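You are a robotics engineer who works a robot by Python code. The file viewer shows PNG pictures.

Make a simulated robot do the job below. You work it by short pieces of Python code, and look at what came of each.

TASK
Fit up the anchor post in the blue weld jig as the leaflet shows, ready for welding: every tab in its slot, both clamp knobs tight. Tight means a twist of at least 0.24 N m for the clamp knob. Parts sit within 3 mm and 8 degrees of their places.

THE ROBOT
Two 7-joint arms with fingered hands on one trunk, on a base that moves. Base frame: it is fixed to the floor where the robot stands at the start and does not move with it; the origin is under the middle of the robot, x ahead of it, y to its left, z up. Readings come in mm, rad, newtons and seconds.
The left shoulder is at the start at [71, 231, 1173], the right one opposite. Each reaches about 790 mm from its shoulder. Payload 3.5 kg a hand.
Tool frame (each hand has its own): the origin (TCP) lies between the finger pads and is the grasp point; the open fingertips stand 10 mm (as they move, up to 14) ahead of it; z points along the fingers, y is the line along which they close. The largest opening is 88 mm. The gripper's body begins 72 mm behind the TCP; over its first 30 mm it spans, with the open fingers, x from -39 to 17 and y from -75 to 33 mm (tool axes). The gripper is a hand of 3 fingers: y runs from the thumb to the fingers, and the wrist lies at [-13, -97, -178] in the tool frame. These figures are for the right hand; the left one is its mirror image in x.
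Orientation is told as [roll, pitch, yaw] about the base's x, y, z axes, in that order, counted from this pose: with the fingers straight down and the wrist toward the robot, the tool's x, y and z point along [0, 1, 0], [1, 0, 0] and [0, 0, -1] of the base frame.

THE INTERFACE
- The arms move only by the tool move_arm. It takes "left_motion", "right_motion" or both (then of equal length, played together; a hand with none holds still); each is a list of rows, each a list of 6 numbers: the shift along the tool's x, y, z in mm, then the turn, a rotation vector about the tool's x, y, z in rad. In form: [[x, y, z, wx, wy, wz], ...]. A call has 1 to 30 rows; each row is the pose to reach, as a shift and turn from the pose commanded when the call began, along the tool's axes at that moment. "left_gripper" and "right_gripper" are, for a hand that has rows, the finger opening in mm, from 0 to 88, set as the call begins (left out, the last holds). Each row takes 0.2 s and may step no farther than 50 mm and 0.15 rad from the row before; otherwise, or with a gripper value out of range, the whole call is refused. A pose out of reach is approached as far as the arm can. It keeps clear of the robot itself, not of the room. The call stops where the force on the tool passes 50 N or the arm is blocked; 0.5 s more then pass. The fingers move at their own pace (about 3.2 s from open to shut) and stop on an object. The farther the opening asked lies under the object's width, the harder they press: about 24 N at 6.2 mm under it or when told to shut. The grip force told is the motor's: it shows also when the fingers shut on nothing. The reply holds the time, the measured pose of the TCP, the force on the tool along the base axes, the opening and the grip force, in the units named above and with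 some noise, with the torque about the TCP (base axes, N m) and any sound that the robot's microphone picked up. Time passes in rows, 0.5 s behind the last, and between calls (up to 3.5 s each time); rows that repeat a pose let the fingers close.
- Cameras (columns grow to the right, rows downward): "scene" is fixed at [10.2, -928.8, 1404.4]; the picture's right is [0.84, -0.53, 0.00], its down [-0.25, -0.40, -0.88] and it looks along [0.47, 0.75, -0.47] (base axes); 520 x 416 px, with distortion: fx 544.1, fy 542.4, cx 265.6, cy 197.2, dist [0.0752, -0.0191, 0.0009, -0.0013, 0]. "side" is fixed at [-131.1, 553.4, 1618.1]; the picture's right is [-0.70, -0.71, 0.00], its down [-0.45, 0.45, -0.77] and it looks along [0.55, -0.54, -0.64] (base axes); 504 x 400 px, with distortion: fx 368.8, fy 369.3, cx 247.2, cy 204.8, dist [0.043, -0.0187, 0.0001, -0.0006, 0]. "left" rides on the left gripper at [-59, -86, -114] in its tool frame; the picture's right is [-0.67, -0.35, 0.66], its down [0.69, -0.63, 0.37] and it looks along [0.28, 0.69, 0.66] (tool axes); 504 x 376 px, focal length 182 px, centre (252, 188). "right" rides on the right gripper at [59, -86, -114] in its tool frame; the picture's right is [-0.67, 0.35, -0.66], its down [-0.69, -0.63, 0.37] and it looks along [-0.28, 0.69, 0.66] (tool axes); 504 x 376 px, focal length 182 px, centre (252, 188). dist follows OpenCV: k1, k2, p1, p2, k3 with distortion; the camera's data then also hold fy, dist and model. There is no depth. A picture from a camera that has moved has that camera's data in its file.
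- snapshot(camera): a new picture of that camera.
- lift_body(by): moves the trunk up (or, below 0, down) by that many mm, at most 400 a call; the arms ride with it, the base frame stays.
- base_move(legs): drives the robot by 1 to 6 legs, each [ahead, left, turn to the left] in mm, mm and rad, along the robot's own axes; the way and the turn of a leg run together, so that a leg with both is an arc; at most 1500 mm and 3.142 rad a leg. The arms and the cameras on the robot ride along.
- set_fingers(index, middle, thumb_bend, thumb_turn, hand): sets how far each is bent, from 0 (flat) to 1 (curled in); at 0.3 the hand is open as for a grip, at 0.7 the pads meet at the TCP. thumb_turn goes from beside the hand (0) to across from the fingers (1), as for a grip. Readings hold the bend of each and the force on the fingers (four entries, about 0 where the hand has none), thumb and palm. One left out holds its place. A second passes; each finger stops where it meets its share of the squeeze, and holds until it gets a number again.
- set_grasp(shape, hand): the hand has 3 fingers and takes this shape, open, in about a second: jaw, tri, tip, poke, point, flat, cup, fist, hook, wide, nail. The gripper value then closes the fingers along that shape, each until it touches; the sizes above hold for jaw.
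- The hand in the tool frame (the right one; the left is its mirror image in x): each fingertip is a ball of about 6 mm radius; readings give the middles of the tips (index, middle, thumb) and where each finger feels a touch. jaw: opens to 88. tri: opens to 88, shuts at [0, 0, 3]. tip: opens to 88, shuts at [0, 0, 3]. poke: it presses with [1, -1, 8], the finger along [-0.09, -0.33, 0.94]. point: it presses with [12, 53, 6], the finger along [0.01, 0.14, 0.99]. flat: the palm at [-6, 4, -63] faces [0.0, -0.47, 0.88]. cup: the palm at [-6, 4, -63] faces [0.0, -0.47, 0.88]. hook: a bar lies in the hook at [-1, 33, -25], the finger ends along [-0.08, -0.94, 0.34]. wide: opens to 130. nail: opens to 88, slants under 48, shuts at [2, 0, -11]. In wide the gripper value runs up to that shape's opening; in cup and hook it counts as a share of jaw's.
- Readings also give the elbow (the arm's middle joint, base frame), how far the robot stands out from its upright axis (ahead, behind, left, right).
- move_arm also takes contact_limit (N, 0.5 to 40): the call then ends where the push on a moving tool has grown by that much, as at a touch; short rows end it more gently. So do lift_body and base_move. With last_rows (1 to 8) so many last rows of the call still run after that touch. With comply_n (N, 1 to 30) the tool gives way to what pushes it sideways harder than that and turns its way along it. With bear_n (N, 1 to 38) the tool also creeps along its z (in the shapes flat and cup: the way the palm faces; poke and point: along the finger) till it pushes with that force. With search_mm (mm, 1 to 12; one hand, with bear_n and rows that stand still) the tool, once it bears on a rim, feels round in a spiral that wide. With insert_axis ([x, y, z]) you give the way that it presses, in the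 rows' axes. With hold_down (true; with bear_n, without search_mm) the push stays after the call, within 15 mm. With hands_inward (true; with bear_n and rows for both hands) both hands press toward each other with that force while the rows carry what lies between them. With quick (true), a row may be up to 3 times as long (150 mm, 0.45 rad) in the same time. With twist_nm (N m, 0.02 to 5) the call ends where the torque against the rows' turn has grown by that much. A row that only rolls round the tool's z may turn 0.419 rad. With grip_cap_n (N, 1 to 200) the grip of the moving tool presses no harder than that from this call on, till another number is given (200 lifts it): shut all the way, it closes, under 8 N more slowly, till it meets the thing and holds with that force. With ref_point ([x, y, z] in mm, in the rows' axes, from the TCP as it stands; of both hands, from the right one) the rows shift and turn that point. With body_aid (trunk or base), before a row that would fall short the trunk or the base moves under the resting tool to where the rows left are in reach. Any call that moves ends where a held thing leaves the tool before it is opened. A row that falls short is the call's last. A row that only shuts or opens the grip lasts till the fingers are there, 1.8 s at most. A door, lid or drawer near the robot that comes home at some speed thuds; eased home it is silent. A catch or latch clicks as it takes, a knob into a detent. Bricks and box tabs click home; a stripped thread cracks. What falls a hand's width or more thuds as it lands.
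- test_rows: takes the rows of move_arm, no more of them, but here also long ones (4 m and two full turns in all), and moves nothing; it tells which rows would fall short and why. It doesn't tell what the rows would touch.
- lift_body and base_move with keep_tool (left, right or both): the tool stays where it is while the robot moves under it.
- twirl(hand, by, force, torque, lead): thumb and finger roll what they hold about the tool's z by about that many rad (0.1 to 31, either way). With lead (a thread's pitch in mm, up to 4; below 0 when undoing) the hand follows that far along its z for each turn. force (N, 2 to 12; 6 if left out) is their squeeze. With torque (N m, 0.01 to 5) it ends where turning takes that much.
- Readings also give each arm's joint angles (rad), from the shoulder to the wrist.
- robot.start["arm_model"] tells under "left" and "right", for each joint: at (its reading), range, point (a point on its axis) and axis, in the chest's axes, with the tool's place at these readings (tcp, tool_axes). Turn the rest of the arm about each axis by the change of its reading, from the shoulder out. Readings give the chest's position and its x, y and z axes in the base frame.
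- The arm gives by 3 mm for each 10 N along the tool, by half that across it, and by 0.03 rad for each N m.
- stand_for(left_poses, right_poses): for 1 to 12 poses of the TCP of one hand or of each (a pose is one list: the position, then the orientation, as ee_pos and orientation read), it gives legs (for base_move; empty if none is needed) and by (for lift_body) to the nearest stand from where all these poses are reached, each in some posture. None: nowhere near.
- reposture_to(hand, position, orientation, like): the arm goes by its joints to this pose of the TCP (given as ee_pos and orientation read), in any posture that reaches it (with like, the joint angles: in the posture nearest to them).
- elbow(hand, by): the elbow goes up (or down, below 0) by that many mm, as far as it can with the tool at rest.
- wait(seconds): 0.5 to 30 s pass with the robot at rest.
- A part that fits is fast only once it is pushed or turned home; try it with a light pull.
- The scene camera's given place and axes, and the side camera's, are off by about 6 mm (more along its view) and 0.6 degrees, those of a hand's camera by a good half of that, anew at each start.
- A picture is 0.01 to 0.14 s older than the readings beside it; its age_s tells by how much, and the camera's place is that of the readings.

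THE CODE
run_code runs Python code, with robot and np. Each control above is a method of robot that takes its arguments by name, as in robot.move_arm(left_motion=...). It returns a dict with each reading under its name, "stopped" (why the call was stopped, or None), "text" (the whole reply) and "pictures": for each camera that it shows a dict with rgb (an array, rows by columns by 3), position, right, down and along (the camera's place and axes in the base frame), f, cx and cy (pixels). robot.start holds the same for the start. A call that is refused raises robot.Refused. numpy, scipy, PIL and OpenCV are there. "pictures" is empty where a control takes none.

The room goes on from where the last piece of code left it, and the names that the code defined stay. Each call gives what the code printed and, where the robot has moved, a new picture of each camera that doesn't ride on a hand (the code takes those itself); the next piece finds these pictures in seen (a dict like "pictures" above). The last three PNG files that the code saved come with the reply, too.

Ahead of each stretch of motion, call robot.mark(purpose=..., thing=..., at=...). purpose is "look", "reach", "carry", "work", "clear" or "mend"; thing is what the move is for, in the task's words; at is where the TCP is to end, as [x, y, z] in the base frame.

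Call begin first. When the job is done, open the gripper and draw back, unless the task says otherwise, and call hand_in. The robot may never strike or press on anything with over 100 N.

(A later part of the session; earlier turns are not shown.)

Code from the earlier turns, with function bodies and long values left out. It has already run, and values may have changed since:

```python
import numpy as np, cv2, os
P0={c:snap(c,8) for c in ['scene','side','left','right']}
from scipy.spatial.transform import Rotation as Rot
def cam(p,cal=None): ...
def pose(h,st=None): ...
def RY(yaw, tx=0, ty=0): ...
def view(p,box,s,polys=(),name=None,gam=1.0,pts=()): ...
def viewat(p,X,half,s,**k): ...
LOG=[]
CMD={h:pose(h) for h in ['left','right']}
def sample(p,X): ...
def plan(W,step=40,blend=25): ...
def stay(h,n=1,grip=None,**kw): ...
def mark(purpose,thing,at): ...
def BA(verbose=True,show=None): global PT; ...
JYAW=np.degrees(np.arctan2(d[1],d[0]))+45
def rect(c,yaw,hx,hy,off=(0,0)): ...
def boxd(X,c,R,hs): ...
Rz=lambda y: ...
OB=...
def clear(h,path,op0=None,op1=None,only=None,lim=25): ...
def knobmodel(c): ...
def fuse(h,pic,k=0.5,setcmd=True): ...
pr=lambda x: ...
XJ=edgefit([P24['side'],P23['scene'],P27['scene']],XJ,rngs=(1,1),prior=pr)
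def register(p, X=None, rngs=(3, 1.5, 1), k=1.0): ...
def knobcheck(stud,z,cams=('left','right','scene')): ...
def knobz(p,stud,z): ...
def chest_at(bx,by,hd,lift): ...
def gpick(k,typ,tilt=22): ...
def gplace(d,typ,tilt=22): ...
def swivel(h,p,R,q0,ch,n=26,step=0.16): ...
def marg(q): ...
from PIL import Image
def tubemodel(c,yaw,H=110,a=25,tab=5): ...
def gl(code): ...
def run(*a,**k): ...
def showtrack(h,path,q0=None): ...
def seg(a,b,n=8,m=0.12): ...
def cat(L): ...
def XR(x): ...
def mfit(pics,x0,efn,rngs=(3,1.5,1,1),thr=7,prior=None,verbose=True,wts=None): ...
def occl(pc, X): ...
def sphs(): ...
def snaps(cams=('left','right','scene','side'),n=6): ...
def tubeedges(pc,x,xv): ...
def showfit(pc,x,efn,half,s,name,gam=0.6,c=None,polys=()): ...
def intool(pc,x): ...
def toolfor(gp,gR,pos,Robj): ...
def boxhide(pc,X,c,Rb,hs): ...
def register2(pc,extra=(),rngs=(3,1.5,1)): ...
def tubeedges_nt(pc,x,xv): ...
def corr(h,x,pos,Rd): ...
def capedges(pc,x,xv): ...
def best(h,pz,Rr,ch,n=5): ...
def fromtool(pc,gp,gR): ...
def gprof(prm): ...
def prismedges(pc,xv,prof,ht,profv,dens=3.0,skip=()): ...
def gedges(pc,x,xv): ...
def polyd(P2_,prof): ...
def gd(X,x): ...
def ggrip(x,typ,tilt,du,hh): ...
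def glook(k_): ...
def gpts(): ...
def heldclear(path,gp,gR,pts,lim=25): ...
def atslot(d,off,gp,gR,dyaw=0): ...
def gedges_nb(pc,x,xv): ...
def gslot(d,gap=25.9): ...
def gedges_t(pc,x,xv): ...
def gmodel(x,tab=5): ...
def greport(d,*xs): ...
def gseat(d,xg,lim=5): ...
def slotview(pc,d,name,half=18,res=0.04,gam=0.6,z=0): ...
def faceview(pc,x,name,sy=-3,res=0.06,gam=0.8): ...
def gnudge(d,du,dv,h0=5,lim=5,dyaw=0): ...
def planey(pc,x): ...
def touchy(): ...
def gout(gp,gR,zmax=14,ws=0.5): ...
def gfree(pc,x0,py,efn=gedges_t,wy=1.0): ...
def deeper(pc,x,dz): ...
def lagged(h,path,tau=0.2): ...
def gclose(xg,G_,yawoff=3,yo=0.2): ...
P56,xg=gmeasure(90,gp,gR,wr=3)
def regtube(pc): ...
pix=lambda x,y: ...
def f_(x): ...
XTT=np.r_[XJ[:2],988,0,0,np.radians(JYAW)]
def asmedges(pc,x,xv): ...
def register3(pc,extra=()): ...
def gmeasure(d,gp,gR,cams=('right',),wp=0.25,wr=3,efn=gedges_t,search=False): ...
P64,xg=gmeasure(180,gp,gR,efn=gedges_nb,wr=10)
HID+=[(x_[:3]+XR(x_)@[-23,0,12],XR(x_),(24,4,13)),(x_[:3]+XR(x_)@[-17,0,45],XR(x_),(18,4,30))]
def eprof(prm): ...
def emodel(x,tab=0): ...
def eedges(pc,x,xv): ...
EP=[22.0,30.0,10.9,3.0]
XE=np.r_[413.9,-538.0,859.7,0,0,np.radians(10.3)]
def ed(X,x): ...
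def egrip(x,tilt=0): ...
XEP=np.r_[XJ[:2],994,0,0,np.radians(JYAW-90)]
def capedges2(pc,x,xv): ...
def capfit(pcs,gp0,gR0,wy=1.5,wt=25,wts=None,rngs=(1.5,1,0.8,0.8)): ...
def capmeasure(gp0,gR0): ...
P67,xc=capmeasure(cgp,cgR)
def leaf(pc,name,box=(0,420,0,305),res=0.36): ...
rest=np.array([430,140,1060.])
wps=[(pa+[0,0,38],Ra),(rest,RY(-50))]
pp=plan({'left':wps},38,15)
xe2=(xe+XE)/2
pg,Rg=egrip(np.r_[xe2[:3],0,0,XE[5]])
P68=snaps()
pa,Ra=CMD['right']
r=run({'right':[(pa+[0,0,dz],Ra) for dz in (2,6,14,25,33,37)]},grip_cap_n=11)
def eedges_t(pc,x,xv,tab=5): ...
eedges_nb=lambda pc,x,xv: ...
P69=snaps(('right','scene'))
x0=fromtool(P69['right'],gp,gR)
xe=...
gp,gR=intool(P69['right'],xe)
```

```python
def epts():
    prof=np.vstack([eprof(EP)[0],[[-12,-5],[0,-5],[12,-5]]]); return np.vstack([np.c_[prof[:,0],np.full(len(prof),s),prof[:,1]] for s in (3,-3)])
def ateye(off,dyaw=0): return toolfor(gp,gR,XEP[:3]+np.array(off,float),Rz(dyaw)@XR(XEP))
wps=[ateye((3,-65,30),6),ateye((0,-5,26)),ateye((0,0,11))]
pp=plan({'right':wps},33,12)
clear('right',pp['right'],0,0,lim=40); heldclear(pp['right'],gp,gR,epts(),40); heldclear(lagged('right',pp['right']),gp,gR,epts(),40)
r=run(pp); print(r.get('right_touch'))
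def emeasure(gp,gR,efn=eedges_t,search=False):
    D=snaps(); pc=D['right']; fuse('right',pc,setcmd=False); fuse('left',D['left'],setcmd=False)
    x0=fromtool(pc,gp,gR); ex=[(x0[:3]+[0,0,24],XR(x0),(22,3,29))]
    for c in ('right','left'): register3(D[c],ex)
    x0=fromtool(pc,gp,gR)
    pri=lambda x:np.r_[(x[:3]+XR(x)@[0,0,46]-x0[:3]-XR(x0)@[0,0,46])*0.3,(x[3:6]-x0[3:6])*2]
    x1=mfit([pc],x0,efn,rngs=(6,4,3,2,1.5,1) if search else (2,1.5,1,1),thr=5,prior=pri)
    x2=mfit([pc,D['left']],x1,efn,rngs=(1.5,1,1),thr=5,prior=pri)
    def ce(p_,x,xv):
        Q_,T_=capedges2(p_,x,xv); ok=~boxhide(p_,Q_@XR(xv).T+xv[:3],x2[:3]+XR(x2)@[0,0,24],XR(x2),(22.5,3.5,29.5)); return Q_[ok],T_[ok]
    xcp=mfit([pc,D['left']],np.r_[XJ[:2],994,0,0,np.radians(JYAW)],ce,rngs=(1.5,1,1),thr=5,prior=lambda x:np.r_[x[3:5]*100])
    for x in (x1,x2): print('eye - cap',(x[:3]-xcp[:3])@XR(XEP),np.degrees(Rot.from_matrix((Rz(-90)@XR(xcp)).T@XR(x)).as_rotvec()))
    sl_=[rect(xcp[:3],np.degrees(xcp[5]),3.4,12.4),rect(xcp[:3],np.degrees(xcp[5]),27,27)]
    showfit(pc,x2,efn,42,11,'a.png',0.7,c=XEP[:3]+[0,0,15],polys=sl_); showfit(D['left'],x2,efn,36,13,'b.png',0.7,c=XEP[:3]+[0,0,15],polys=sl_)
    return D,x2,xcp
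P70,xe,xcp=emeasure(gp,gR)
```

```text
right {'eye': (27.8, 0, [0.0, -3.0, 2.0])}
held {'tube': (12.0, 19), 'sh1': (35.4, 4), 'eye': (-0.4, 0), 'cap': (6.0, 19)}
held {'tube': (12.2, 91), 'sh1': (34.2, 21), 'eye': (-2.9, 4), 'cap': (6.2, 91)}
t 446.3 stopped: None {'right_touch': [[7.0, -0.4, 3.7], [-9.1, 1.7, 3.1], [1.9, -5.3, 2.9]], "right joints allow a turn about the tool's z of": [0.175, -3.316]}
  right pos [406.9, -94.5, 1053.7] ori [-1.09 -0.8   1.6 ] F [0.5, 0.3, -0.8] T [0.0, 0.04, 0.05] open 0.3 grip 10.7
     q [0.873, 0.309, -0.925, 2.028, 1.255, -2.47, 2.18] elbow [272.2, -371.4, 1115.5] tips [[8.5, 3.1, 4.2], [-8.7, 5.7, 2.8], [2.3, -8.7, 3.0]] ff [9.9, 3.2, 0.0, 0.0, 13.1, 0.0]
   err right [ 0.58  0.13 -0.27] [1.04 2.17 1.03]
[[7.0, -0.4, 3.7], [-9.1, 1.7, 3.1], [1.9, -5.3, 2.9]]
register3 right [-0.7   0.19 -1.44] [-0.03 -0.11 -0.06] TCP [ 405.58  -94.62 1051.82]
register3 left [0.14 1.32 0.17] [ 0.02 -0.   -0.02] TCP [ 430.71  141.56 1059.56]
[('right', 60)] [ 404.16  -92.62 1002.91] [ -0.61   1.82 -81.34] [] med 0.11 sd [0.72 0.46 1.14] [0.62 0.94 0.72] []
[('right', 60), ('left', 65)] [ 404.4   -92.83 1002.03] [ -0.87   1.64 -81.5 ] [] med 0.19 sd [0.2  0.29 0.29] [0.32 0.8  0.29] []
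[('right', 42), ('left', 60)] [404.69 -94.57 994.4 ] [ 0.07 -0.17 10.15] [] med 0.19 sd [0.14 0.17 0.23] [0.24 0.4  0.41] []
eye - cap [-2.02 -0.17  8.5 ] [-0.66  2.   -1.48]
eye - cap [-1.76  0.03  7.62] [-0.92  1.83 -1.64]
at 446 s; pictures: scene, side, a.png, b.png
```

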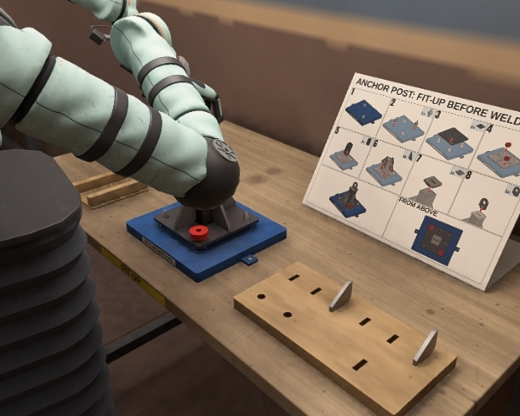

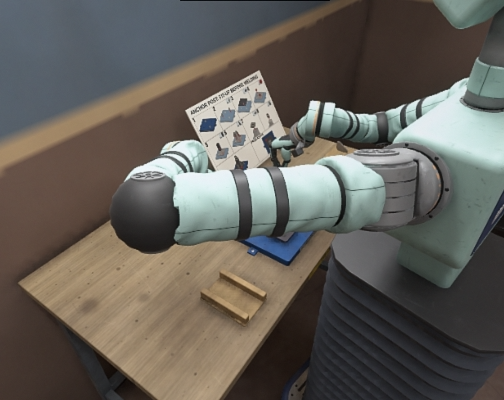

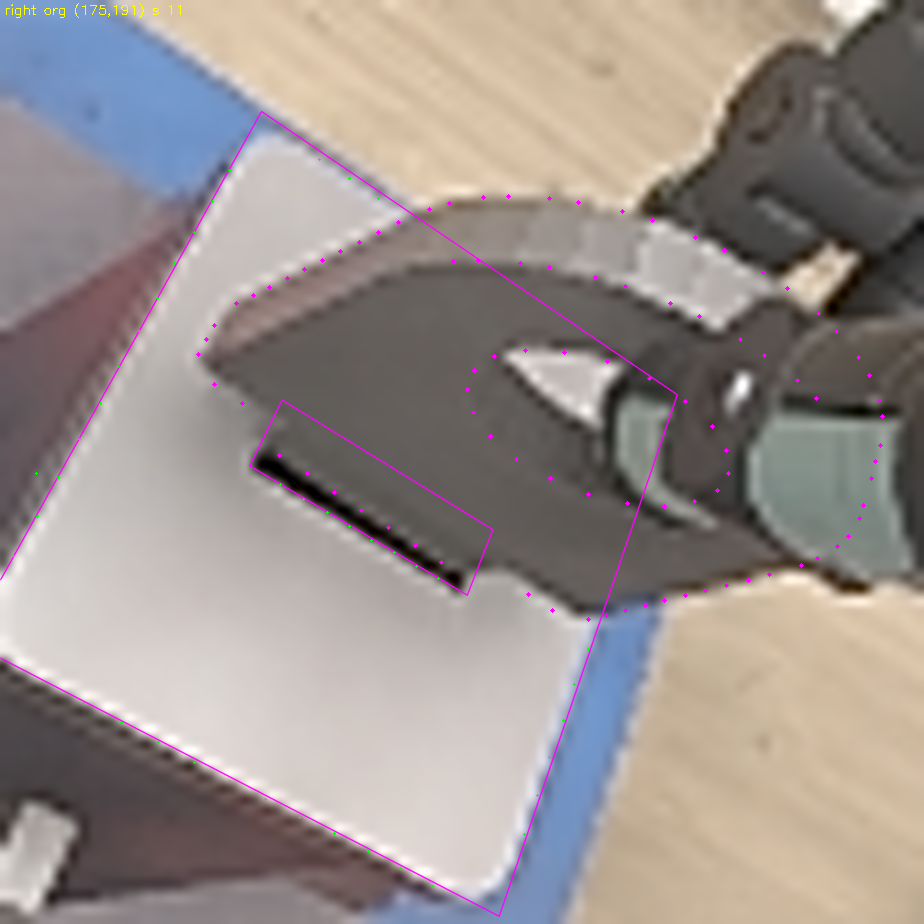

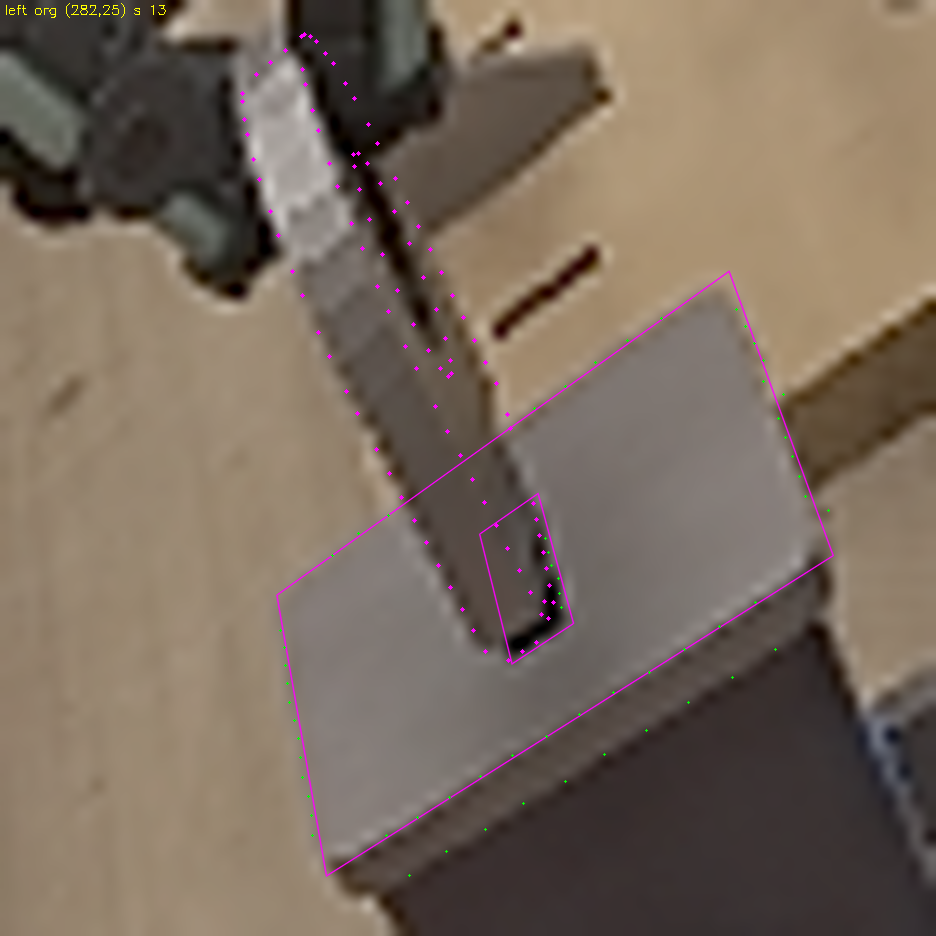

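```python
OB.pop('eye',None)
gp,gR=intool(P70['right'],xe)
pa,Ra=CMD['right']; Re=Rz(1.5)@Ra; pe=pa+XR(XEP)@[1.95,-0.1,-8.0]
print('expected',pose('right')[0]+pe-pa)
r=run({'right':[((pa+pe)/2+[0,0,3.7],Re)]+[(pe+[0,0,dz],Re) for dz in (7,5.8,4.3,2.8,1.3,0,-1,-2,-3,-4)]},contact_limit=4)
print(r.get('right_touch'))
P71,xe,xcp=emeasure(gp,gR,efn=eedges_nb)
```

```text
expected [ 407.15  -96.44 1045.7 ]
t 448.8 stopped: None {'right_touch': [[7.1, -0.1, 3.6], [-8.7, 1.8, 3.3], [2.8, -5.1, 2.5]], "right joints allow a turn about the tool's z of": [0.175, -3.491]}
  right pos [406.3, -96.2, 1041.3] ori [-1.2  -0.8   3.27] F [0.4, 0.2, 0.7] T [0.0, 0.01, 0.0] open 0.3 grip 11.2
     q [0.859, 0.332, -0.946, 2.028, 1.192, -2.381, 2.107] elbow [269.1, -379.2, 1115.3] tips [[8.5, 3.1, 4.2], [-8.7, 5.7, 2.8], [2.3, -8.7, 3.0]] ff [10.2, 3.7, 0.0, 0.0, 13.7, 0.0]
   err right [-0.27  0.37 -0.67] [-1.02  2.08  3.82]
[[7.1, -0.1, 3.6], [-8.7, 1.8, 3.3], [2.8, -5.1, 2.5]]
register3 right [-1.11 -0.47 -1.25] [ 0.01 -0.09 -0.04] TCP [ 405.42  -96.75 1040.73]
register3 left [ 0.01  1.31 -0.05] [ 0.02 -0.03 -0.03] TCP [ 430.56  141.6  1059.36]
[('right', 49)] [404.75 -95.44 992.36] [  0.36   0.62 -79.37] [] med 0.09 sd [0.67 0.42 1.32] [0.45 0.79 0.56] []
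[('right', 49), ('left', 65)] [404.96 -95.55 991.92] [  0.11   0.88 -79.21] [] med 0.19 sd [0.18 0.24 0.36] [0.29 0.78 0.29] []
[('right', 30), ('left', 54)] [405.14 -94.03 994.76] [0.11 0.09 9.94] [] med 0.10 sd [0.18 0.18 0.22] [0.26 0.31 0.46] []
eye - cap [ 1.32 -0.64 -2.39] [0.24 0.53 0.69]
eye - cap [ 1.46 -0.45 -2.84] [-0.01  0.79  0.85]
at 449 s; pictures: scene, side, a.png, b.png
```

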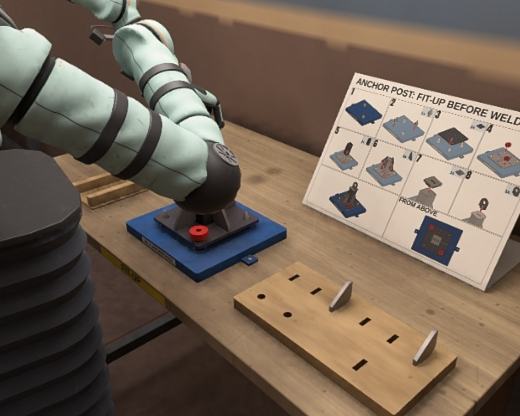

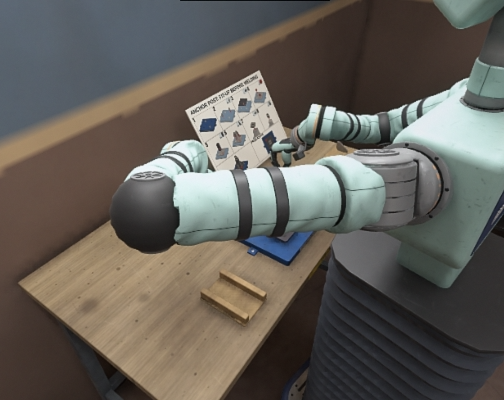

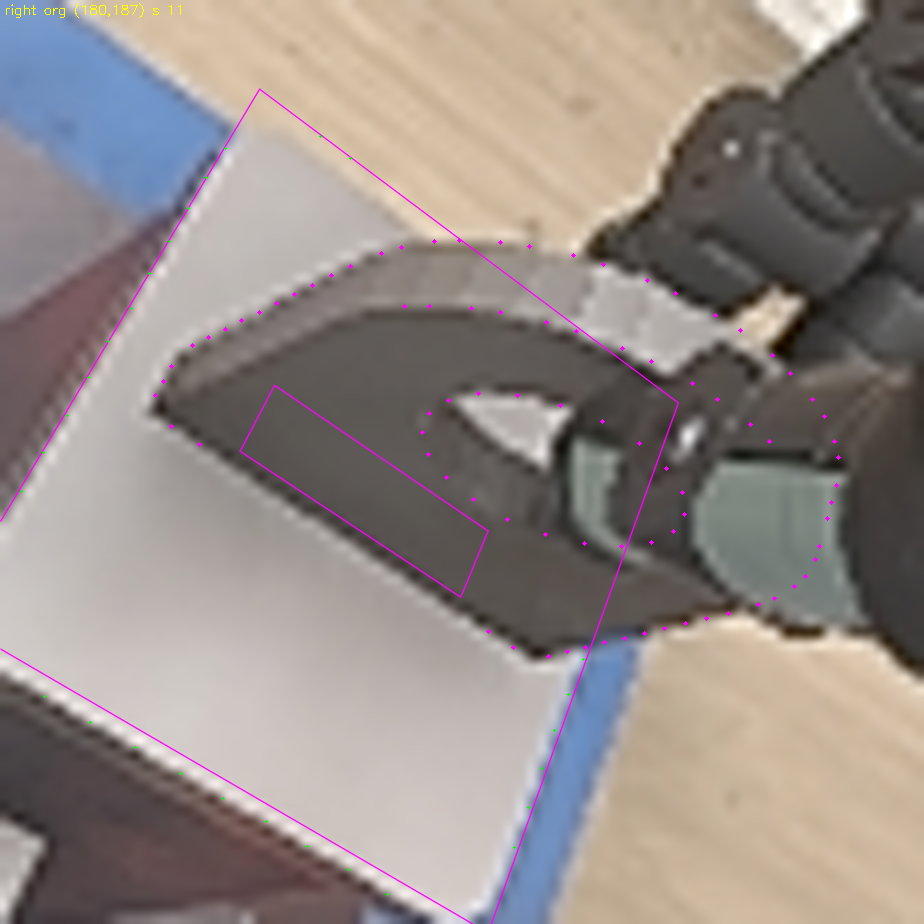

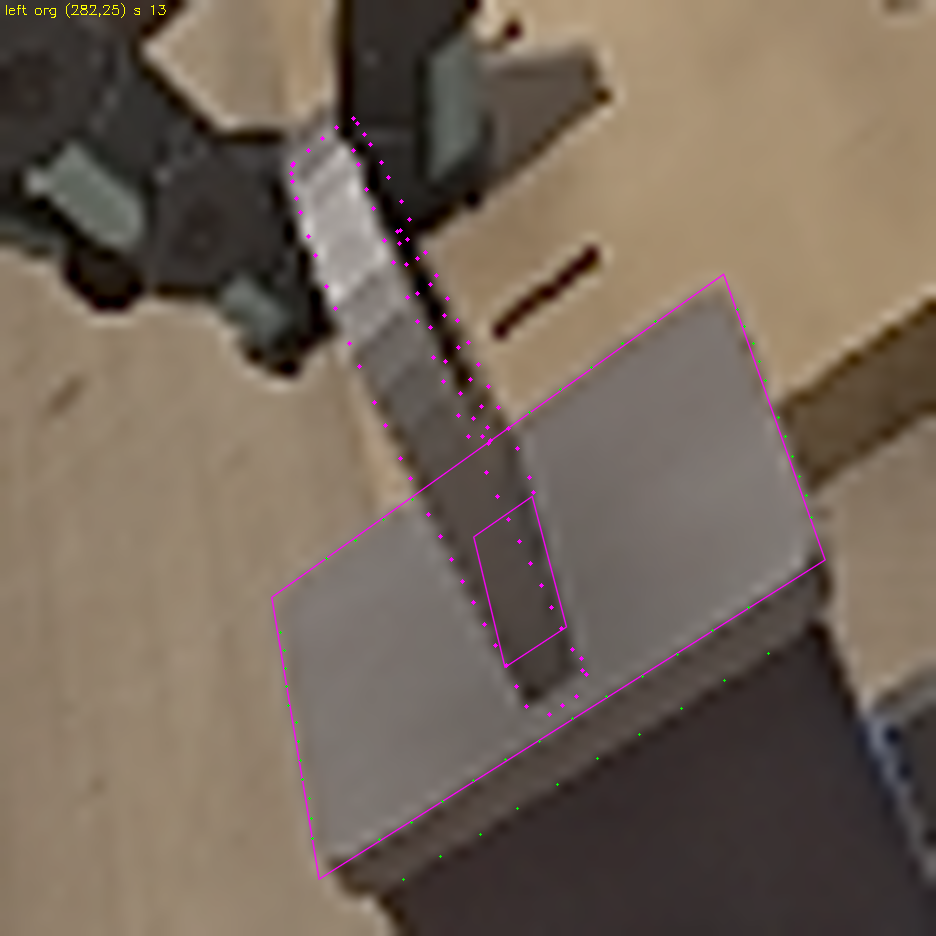

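```python
OB['eye']=lambda X:ed(X,XEP)
pa,Ra=CMD['right']; rest=np.array([440,-370,1075.])
wps=[(pa+[0,0,42],Ra),(rest,RY(65))]
pp=plan({'right':wps},36,15)
m_=clear('right',lagged('right',pp['right']),30,30,lim=30); clear('right',pp['right'],30,30,lim=30); run(pp,dry=True)
mark('clear','eye lug',rest)
r=stay('right',1,grip=30)
r=run(pp,{'right':70})
P72=snaps(n=8)
for h_ in CMD: fuse(h_,P72[h_],setcmd=False); register3(P72[h_],[(XEP[:3]+[0,0,26],XR(XEP),(22,3,26))])
viewat(P72['left'],XJ[:3]+[0,0,70],80,6,name='a.png',gam=0.65)
viewat(P72['right'],XJ[:3]+[0,0,70],80,6,name='b.png',gam=0.75)
viewat(P72['scene'],XJ[:3]+[0,0,70],80,6,name='c.png',gam=0.7)
```

```text
right {'eye': (7.9, 3, [0.0, -19.0, 2.0])}
right {'eye': (8.5, 0, [0.0, -19.0, 2.0])}
14 rows every row is in reach
right fingertips at the last pose, as now bent (base frame): [[434.0, -364.0, 1070.0], [450.0, -369.0, 1071.0], [434.0, -378.0, 1071.0]]
t 450.3 stopped: None {'left_mean force': [0.16, -0.01, -0.03], 'right_mean force': [-0.07, 0.3, 0.27], "right joints allow a turn about the tool's z of": [0.175, -3.491]}
  right pos [406.3, -96.4, 1041.0] ori [-1.2  -0.8   3.27] F [0.1, 0.2, -0.2] T [0.03, 0.02, 0.02] open 29.9 grip 0.1
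     q [0.857, 0.332, -0.946, 2.026, 1.192, -2.379, 2.107] elbow [269.1, -379.2, 1115.3] tips [[5.6, 21.5, 3.7], [-9.3, 20.7, 2.2], [-0.1, -22.5, 2.8]] ff [0.1, 0.0, 0.0, 0.0, 0.1, 0.0]
   err right [-0.27  0.17 -0.97] [-1.02  2.08  3.82]
t 454.2 stopped: None {"right joints allow a turn about the tool's z of": [1.92, -1.396]}
  right pos [439.6, -370.7, 1075.0] ori [ 0.17 -0.17 65.26] F [-1.1, 0.5, 0.6] T [0.01, 0.01, 0.0] open 70.4 grip 0.1
     q [0.469, 0.949, -0.176, 1.836, 2.007, -1.738, -0.054] elbow [162.1, -568.1, 1152.8] tips [[5.0, 41.1, 3.2], [-9.0, 41.0, 3.0], [0.3, -41.0, 2.6]] ff [0.1, 0.0, 0.0, 0.0, 0.0, 0.1]
   err right [-0.4 -0.7  0. ] [3.98 1.46 4.54]
register3 left [0.17 1.77 1.83] [ 0.02 -0.02 -0.02] TCP [ 430.81  141.26 1060.96]
register3 right [-0.1  -2.44  0.15] [0.   0.03 0.  ] TCP [ 439.88 -372.66 1075.21]
at 454 s; pictures: scene, side, a.png, b.png, c.png
```

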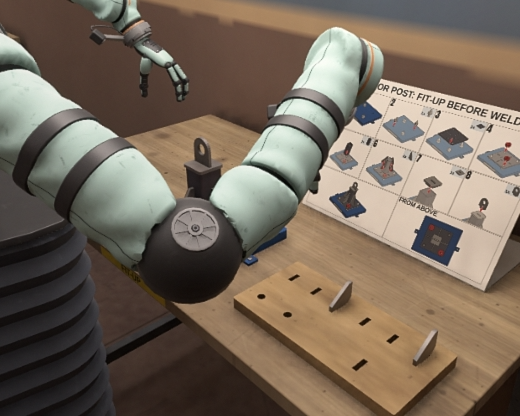

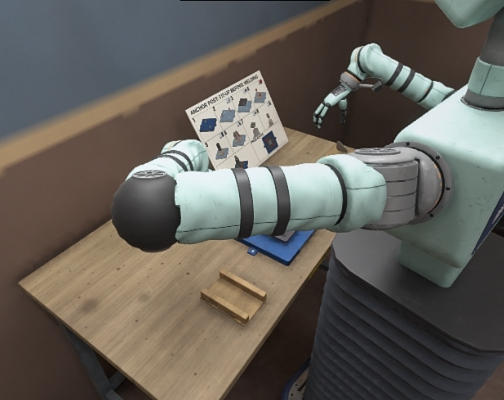

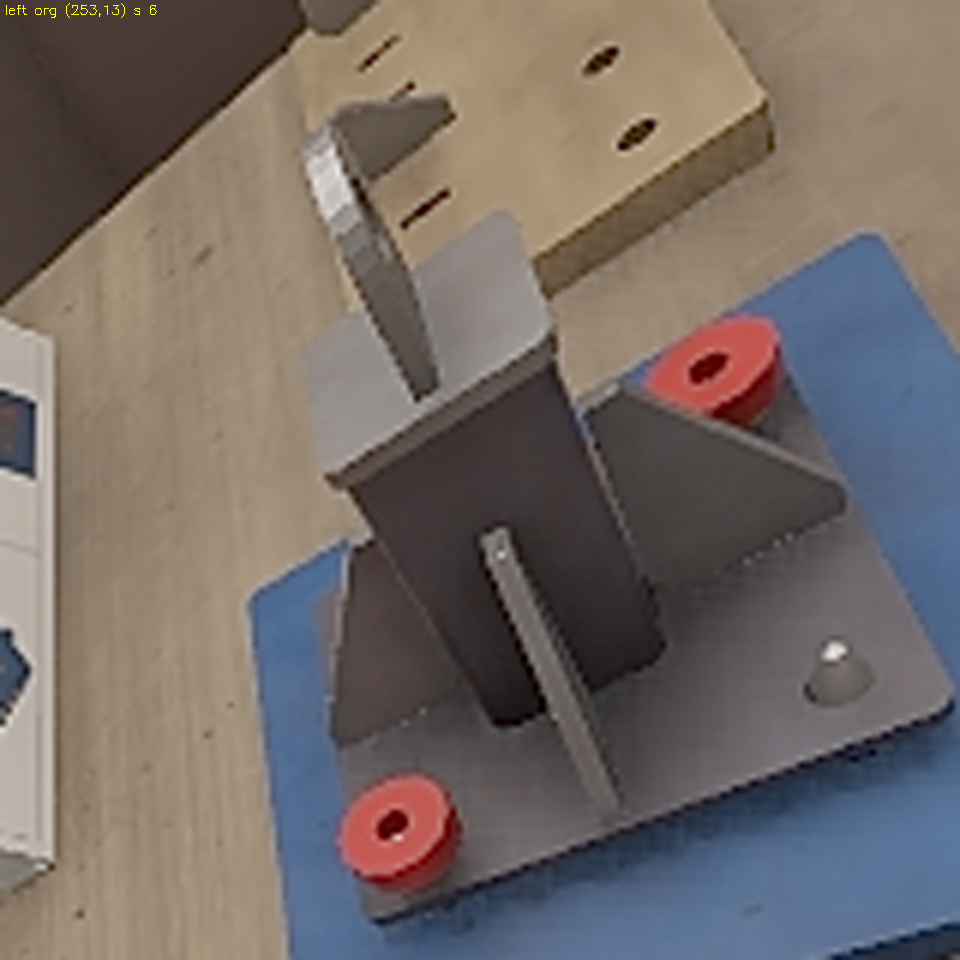

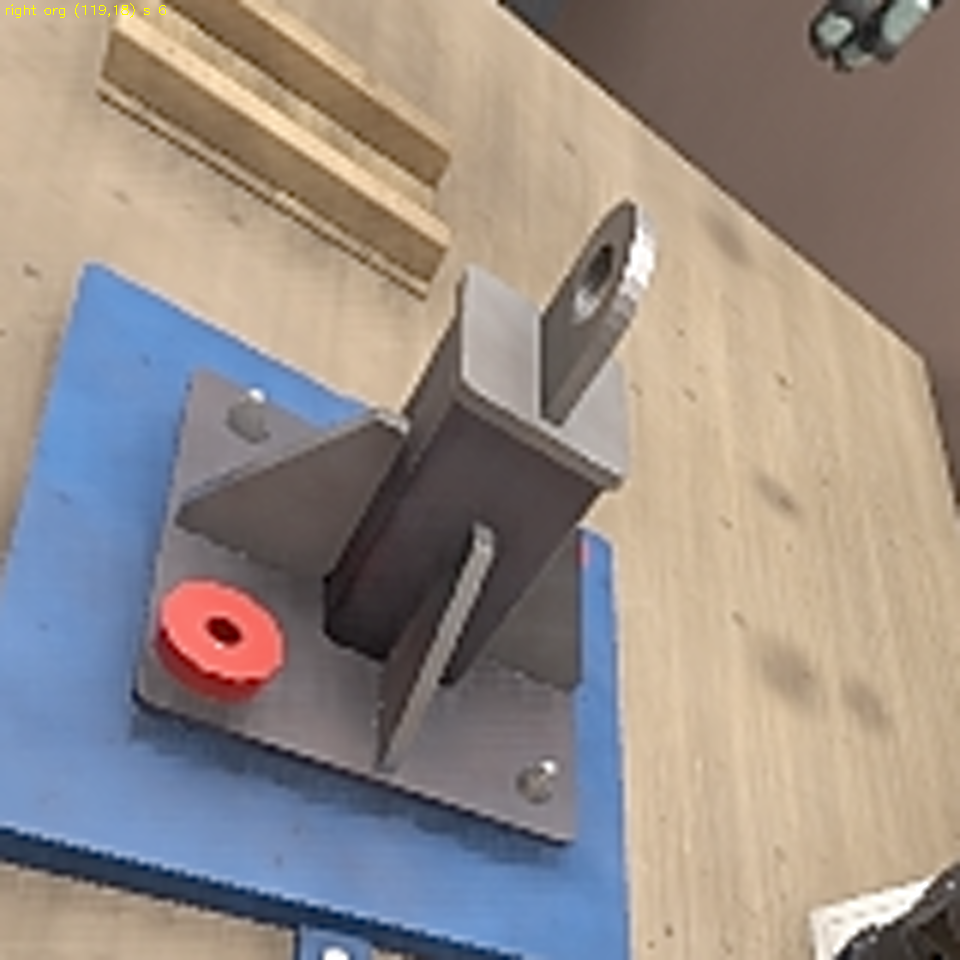

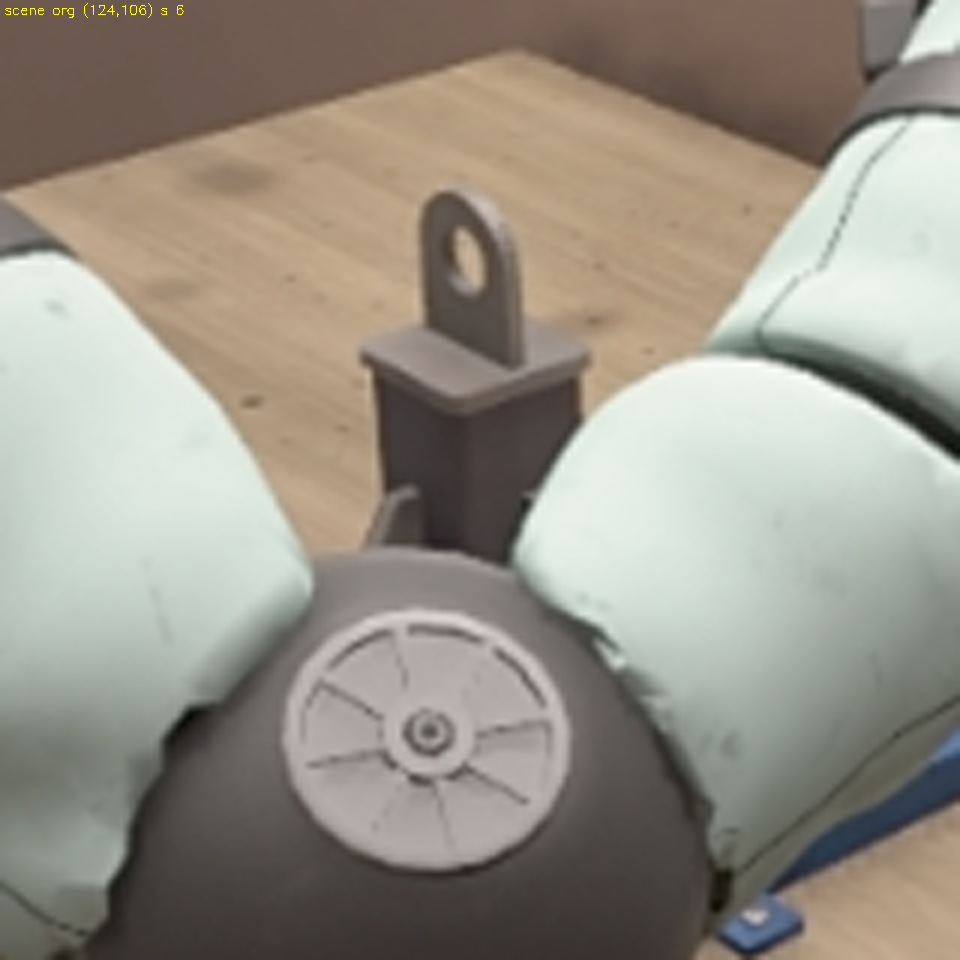

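```python
tubebox=[(XTT[:3]-[0,0,55],XR(XTT),(24.6,24.6,55.5)),(np.r_[XJ[:2],991],Rz(JYAW),(27.5,27.5,3.5))]+HID[:2]
def vis(efn,boxes):
    def f(pc,x,xv):
        Q_,T_=efn(pc,x,xv); X=Q_@XR(xv).T+xv[:3]; ok=np.ones(len(X),bool)
        for b in boxes: ok&=~boxhide(pc,X,*b)
        return Q_[ok],T_[ok]
    return f
for d_,cs_ in ((0,('left','right')),(-90,('left',)),(90,('right',)),(180,('left','right'))):
    x0=gslot(d_); x_=mfit([P72[c] for c in cs_],x0,vis(gedges,tubebox),rngs=(2,1.5,1,1),thr=5,prior=lambda x:np.r_[(x[:3]-x0[:3])*0.15,(x[3:]-x0[3:])*3],verbose=False); print('gusset',d_,end=' '); greport(d_,x_)
x_=mfit([P72[c] for c in ('left','right','scene')],XEP,eedges,rngs=(2,1.5,1,1),thr=5,verbose=False); print('eye',x_[:3]-XEP[:3],np.degrees(x_[3:]-XEP[3:]))
x0=np.r_[XJ[:2],994,0,0,np.radians(JYAW)]
x_=mfit([P72[c] for c in ('left','right','scene')],x0,vis(capedges2,[(XEP[:3]+[0,0,25],XR(XEP),(22.5,4,27))]),rngs=(2,1.5,1,1),thr=5,verbose=False); print('cap',x_[:3]-x0[:3],np.degrees(x_[3:]-x0[3:]))
for s_,c_ in (('s1','right'),('s1','left'),('s2','left')): print(s_,c_,knobz(P72[c_],s_,897))
pol=sum([gmodel(gslot(d_),0) for d_ in (0,-90,180)],[])+emodel(XEP)+[rect(x0[:3],JYAW,27,27)]
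viewat(P72['left'],XJ[:3]+[0,0,70],70,7,polys=pol,name='a.png',gam=0.65,pts=[np.r_[PT['hA'][:2],892]])
pol=sum([gmodel(gslot(d_),0) for d_ in (0,90,180)],[])+emodel(XEP)+[rect(x0[:3],JYAW,27,27)]
viewat(P72['right'],XJ[:3]+[0,0,70],70,7,polys=pol,name='b.png',gam=0.75,pts=[np.r_[PT['hB'][:2],892]])
print([ (L_['t'],k_,L_[k_]) for L_ in LOG for k_ in L_ if 'sound' in k_ or 'heard' in k_])
print('max force',max((np.linalg.norm(L_[h_+'_force']),L_['t'],h_) for L_ in LOG for h_ in CMD if h_+'_force' in L_))
Image.fromarray(np.hstack([P0['scene']['rgb'],P72['scene']['rgb']]).astype(np.uint8)).save('c.png')
```

```text
gusset 0 tab - slot [-0.6  -0.37 -0.67] turn [-4.36  1.28 -4.53]
gusset -90 tab - slot [-6.41 -0.35  2.84] turn [-0.5   3.67 -0.38]
gusset 90 tab - slot [-0.55  0.41  0.19] turn [-0.16 -0.35  0.21]
gusset 180 tab - slot [-0.97 -0.17 -0.1 ] turn [ 0.52  0.91 -0.18]
eye [-0.22 -0.01 -0.46] [ 0.07  0.25 -0.27]
cap [-0.02 -1.06  0.13] [-0.16 -1.04 -0.54]
s1 right (np.float64(896.6800101173927), array([0.11, 0.06]))
s1 left (np.float64(897.1109899951371), array([-0.08,  0.02]))
s2 left (np.float64(896.954569871083), array([ 0.39, -0.32]))
[]
max force (np.float64(25.591404807083176), 41.8, 'left')
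at 454 s; pictures: a.png, b.png, c.png
```

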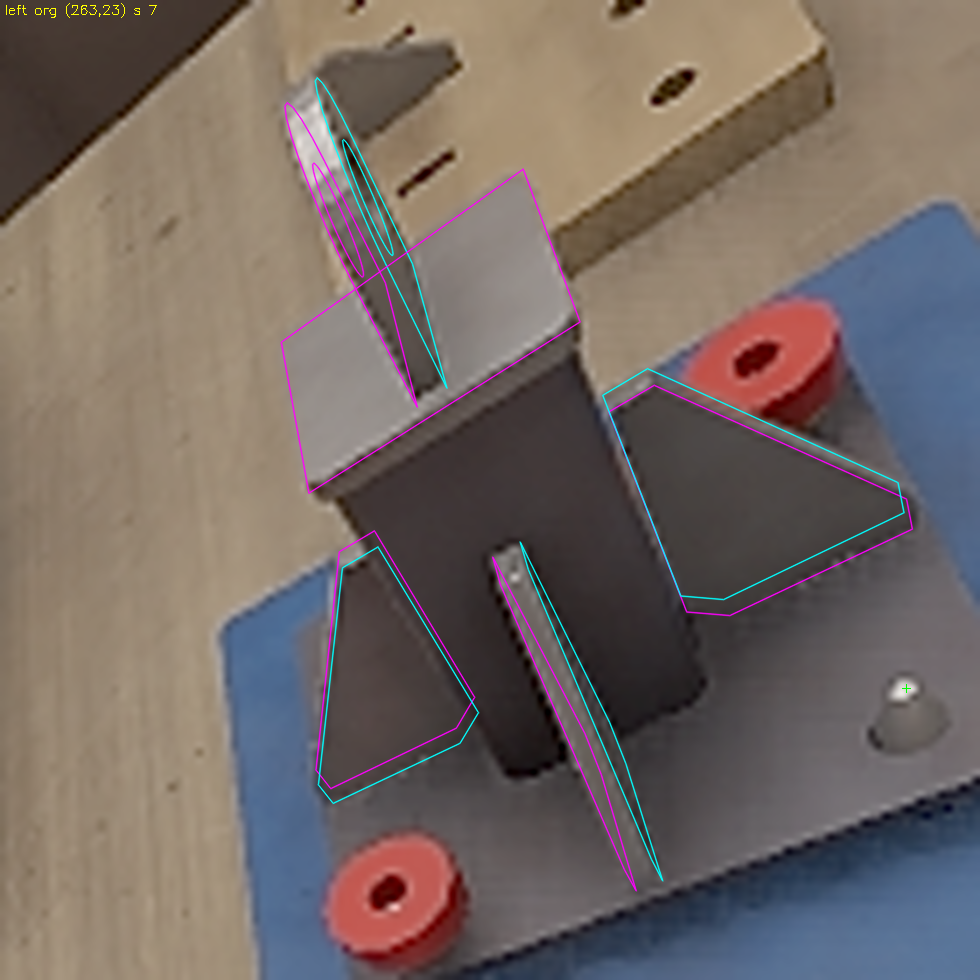

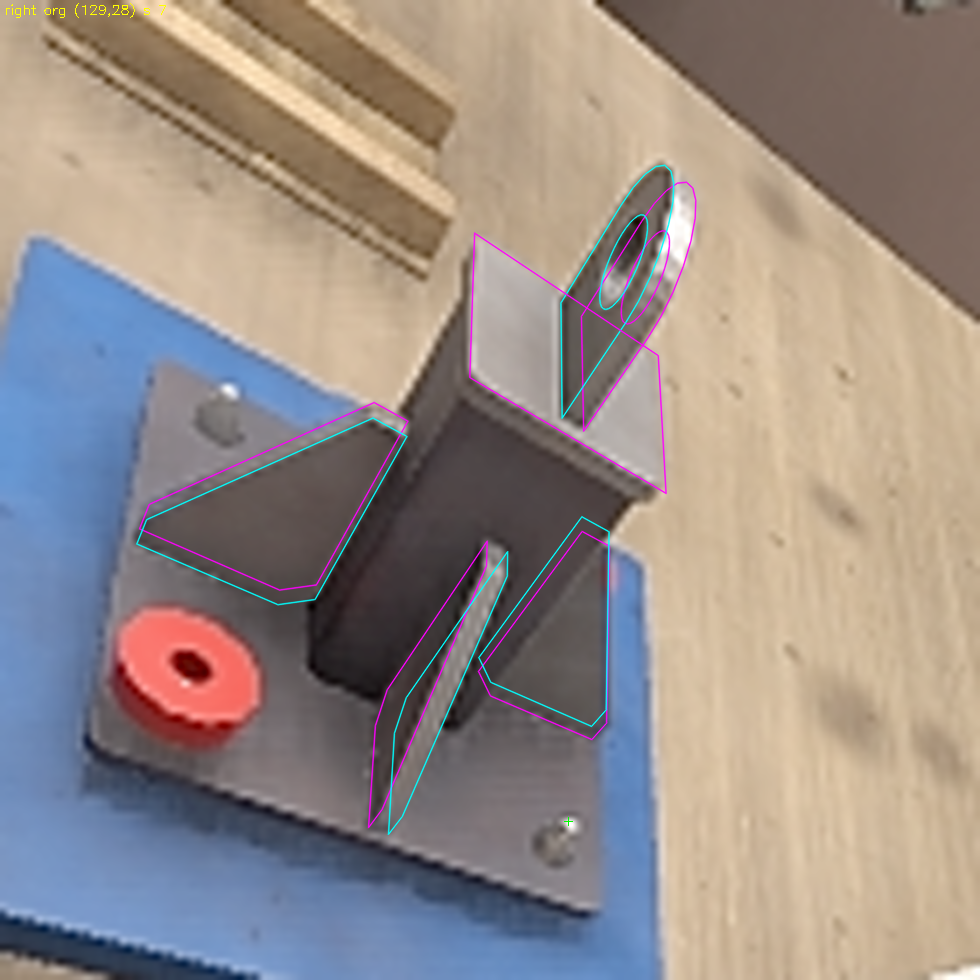

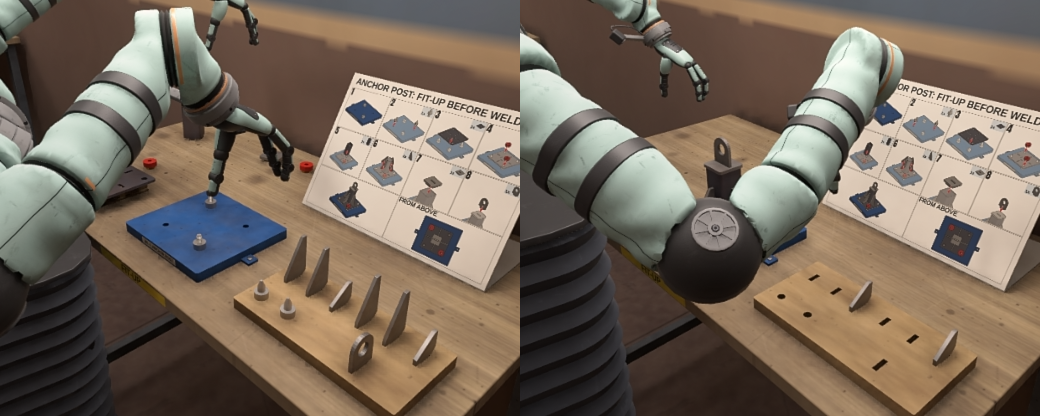

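```python
for d_,pcs in ((0,[P71['right'],P70['right'],P67['left'],P72['left'],P72['right']]),(-90,[P71['right'],P70['right'],P72['left']]),(-90,[P56['right'],P72['left']])):
    x0=gslot(d_); x_=mfit(pcs,x0,vis(gedges,tubebox),rngs=(1.5,1,1),thr=5); print('gusset',d_,end=' '); greport(d_,x_)
pol=sum([gmodel(gslot(d_),0) for d_ in (0,-90)],[])
viewat(P71['right'],XJ[:3]+[-20,20,30],65,7.5,polys=pol,name='a.png',gam=0.75)
viewat(P71['right'],XJ[:3]+[-20,20,30],65,7.5,name='b.png',gam=0.75)
```

```text
[('right', 95), ('right', 97), ('left', 91), ('left', 50), ('right', 95)] [379.3  -99.27 877.55] [-0.18  0.46 10.14] [] med 0.11 sd [0.11 0.19 0.15] [0.15 0.12 0.24] []
gusset 0 tab - slot [-0.67  0.13 -0.25] turn [-0.18  0.46 -0.2 ]
[('right', 99), ('right', 93), ('left', 84)] [400.72 -68.14 874.28] [ -0.25   0.74 -80.33] [] med 0.18 sd [0.21 0.21 0.44] [0.18 0.26 0.27] []
gusset -90 tab - slot [-0.91  0.39 -3.39] turn [-0.25  0.74 -0.67]
[('right', 35), ('left', 84)] [400.61 -68.24 877.53] [ -0.3    0.96 -80.2 ] [] med 0.10 sd [0.27 0.25 0.34] [0.23 0.29 0.37] []
gusset -90 tab - slot [-0.83  0.2  -0.05] turn [-0.3   0.96 -0.53]
at 454 s; pictures: a.png, b.png
```

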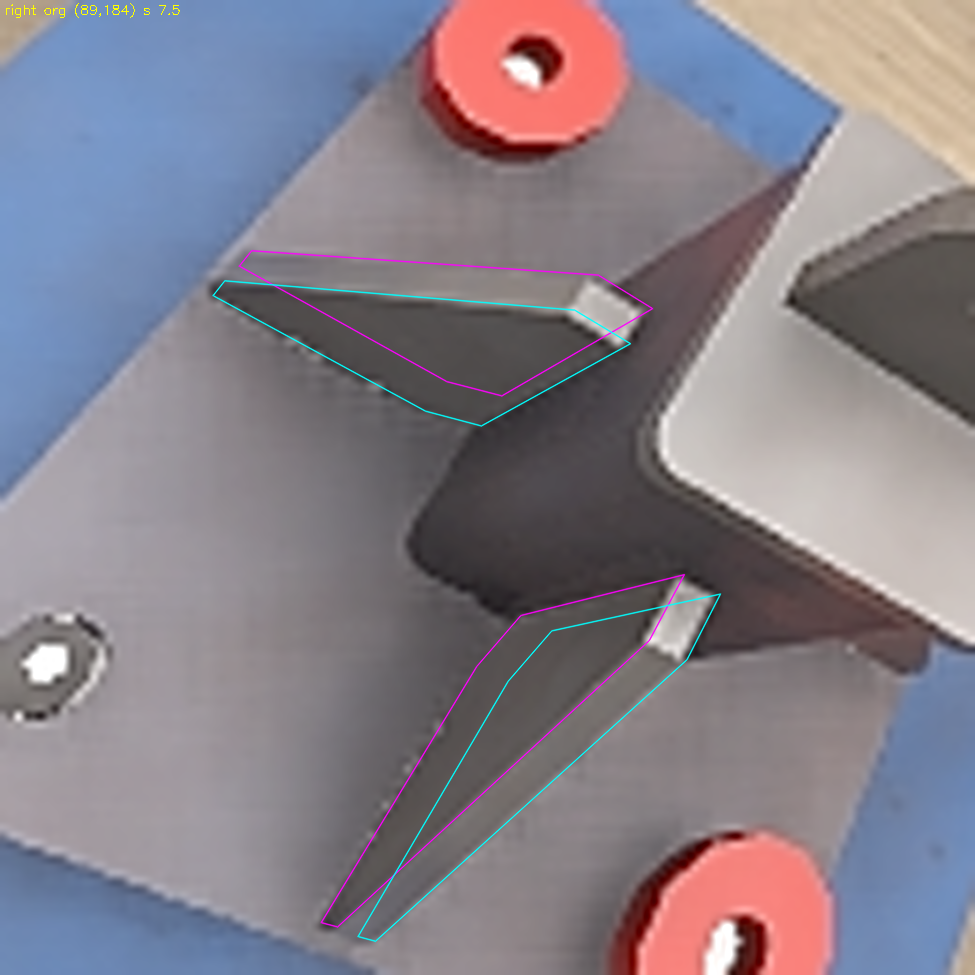

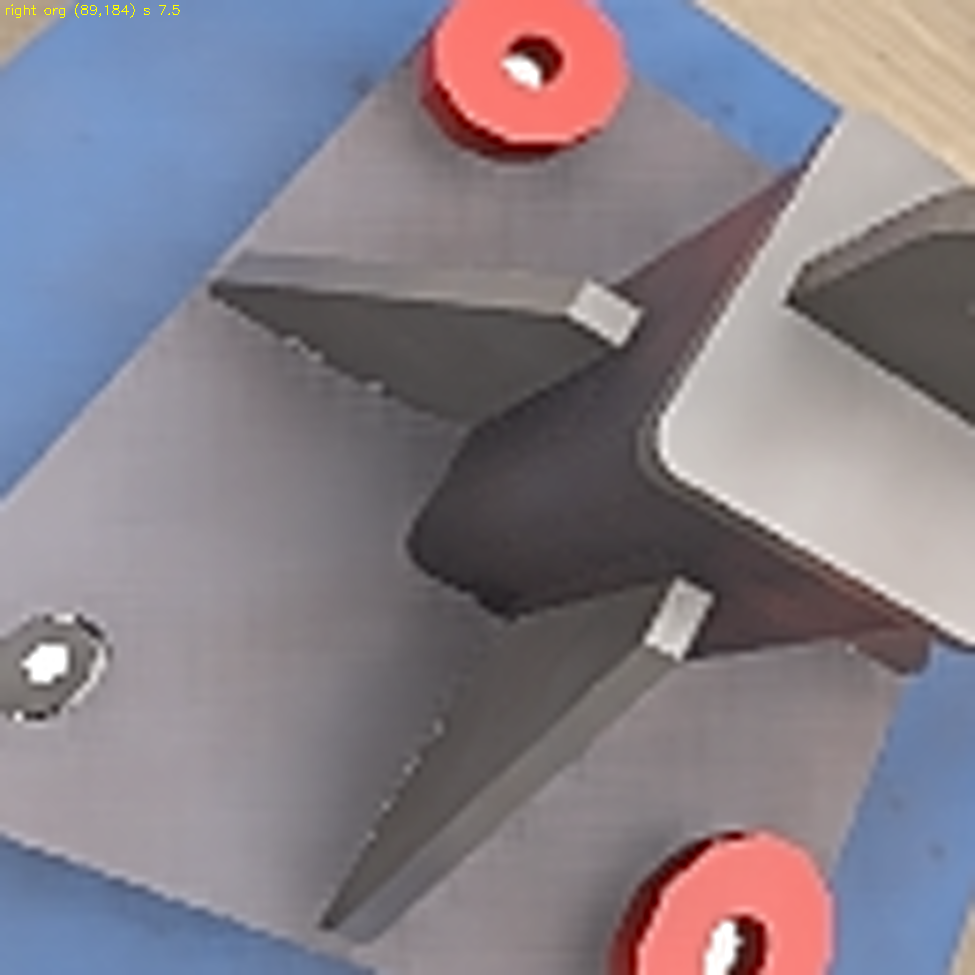

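Request:
hand_in()

```text
Handed in.
```

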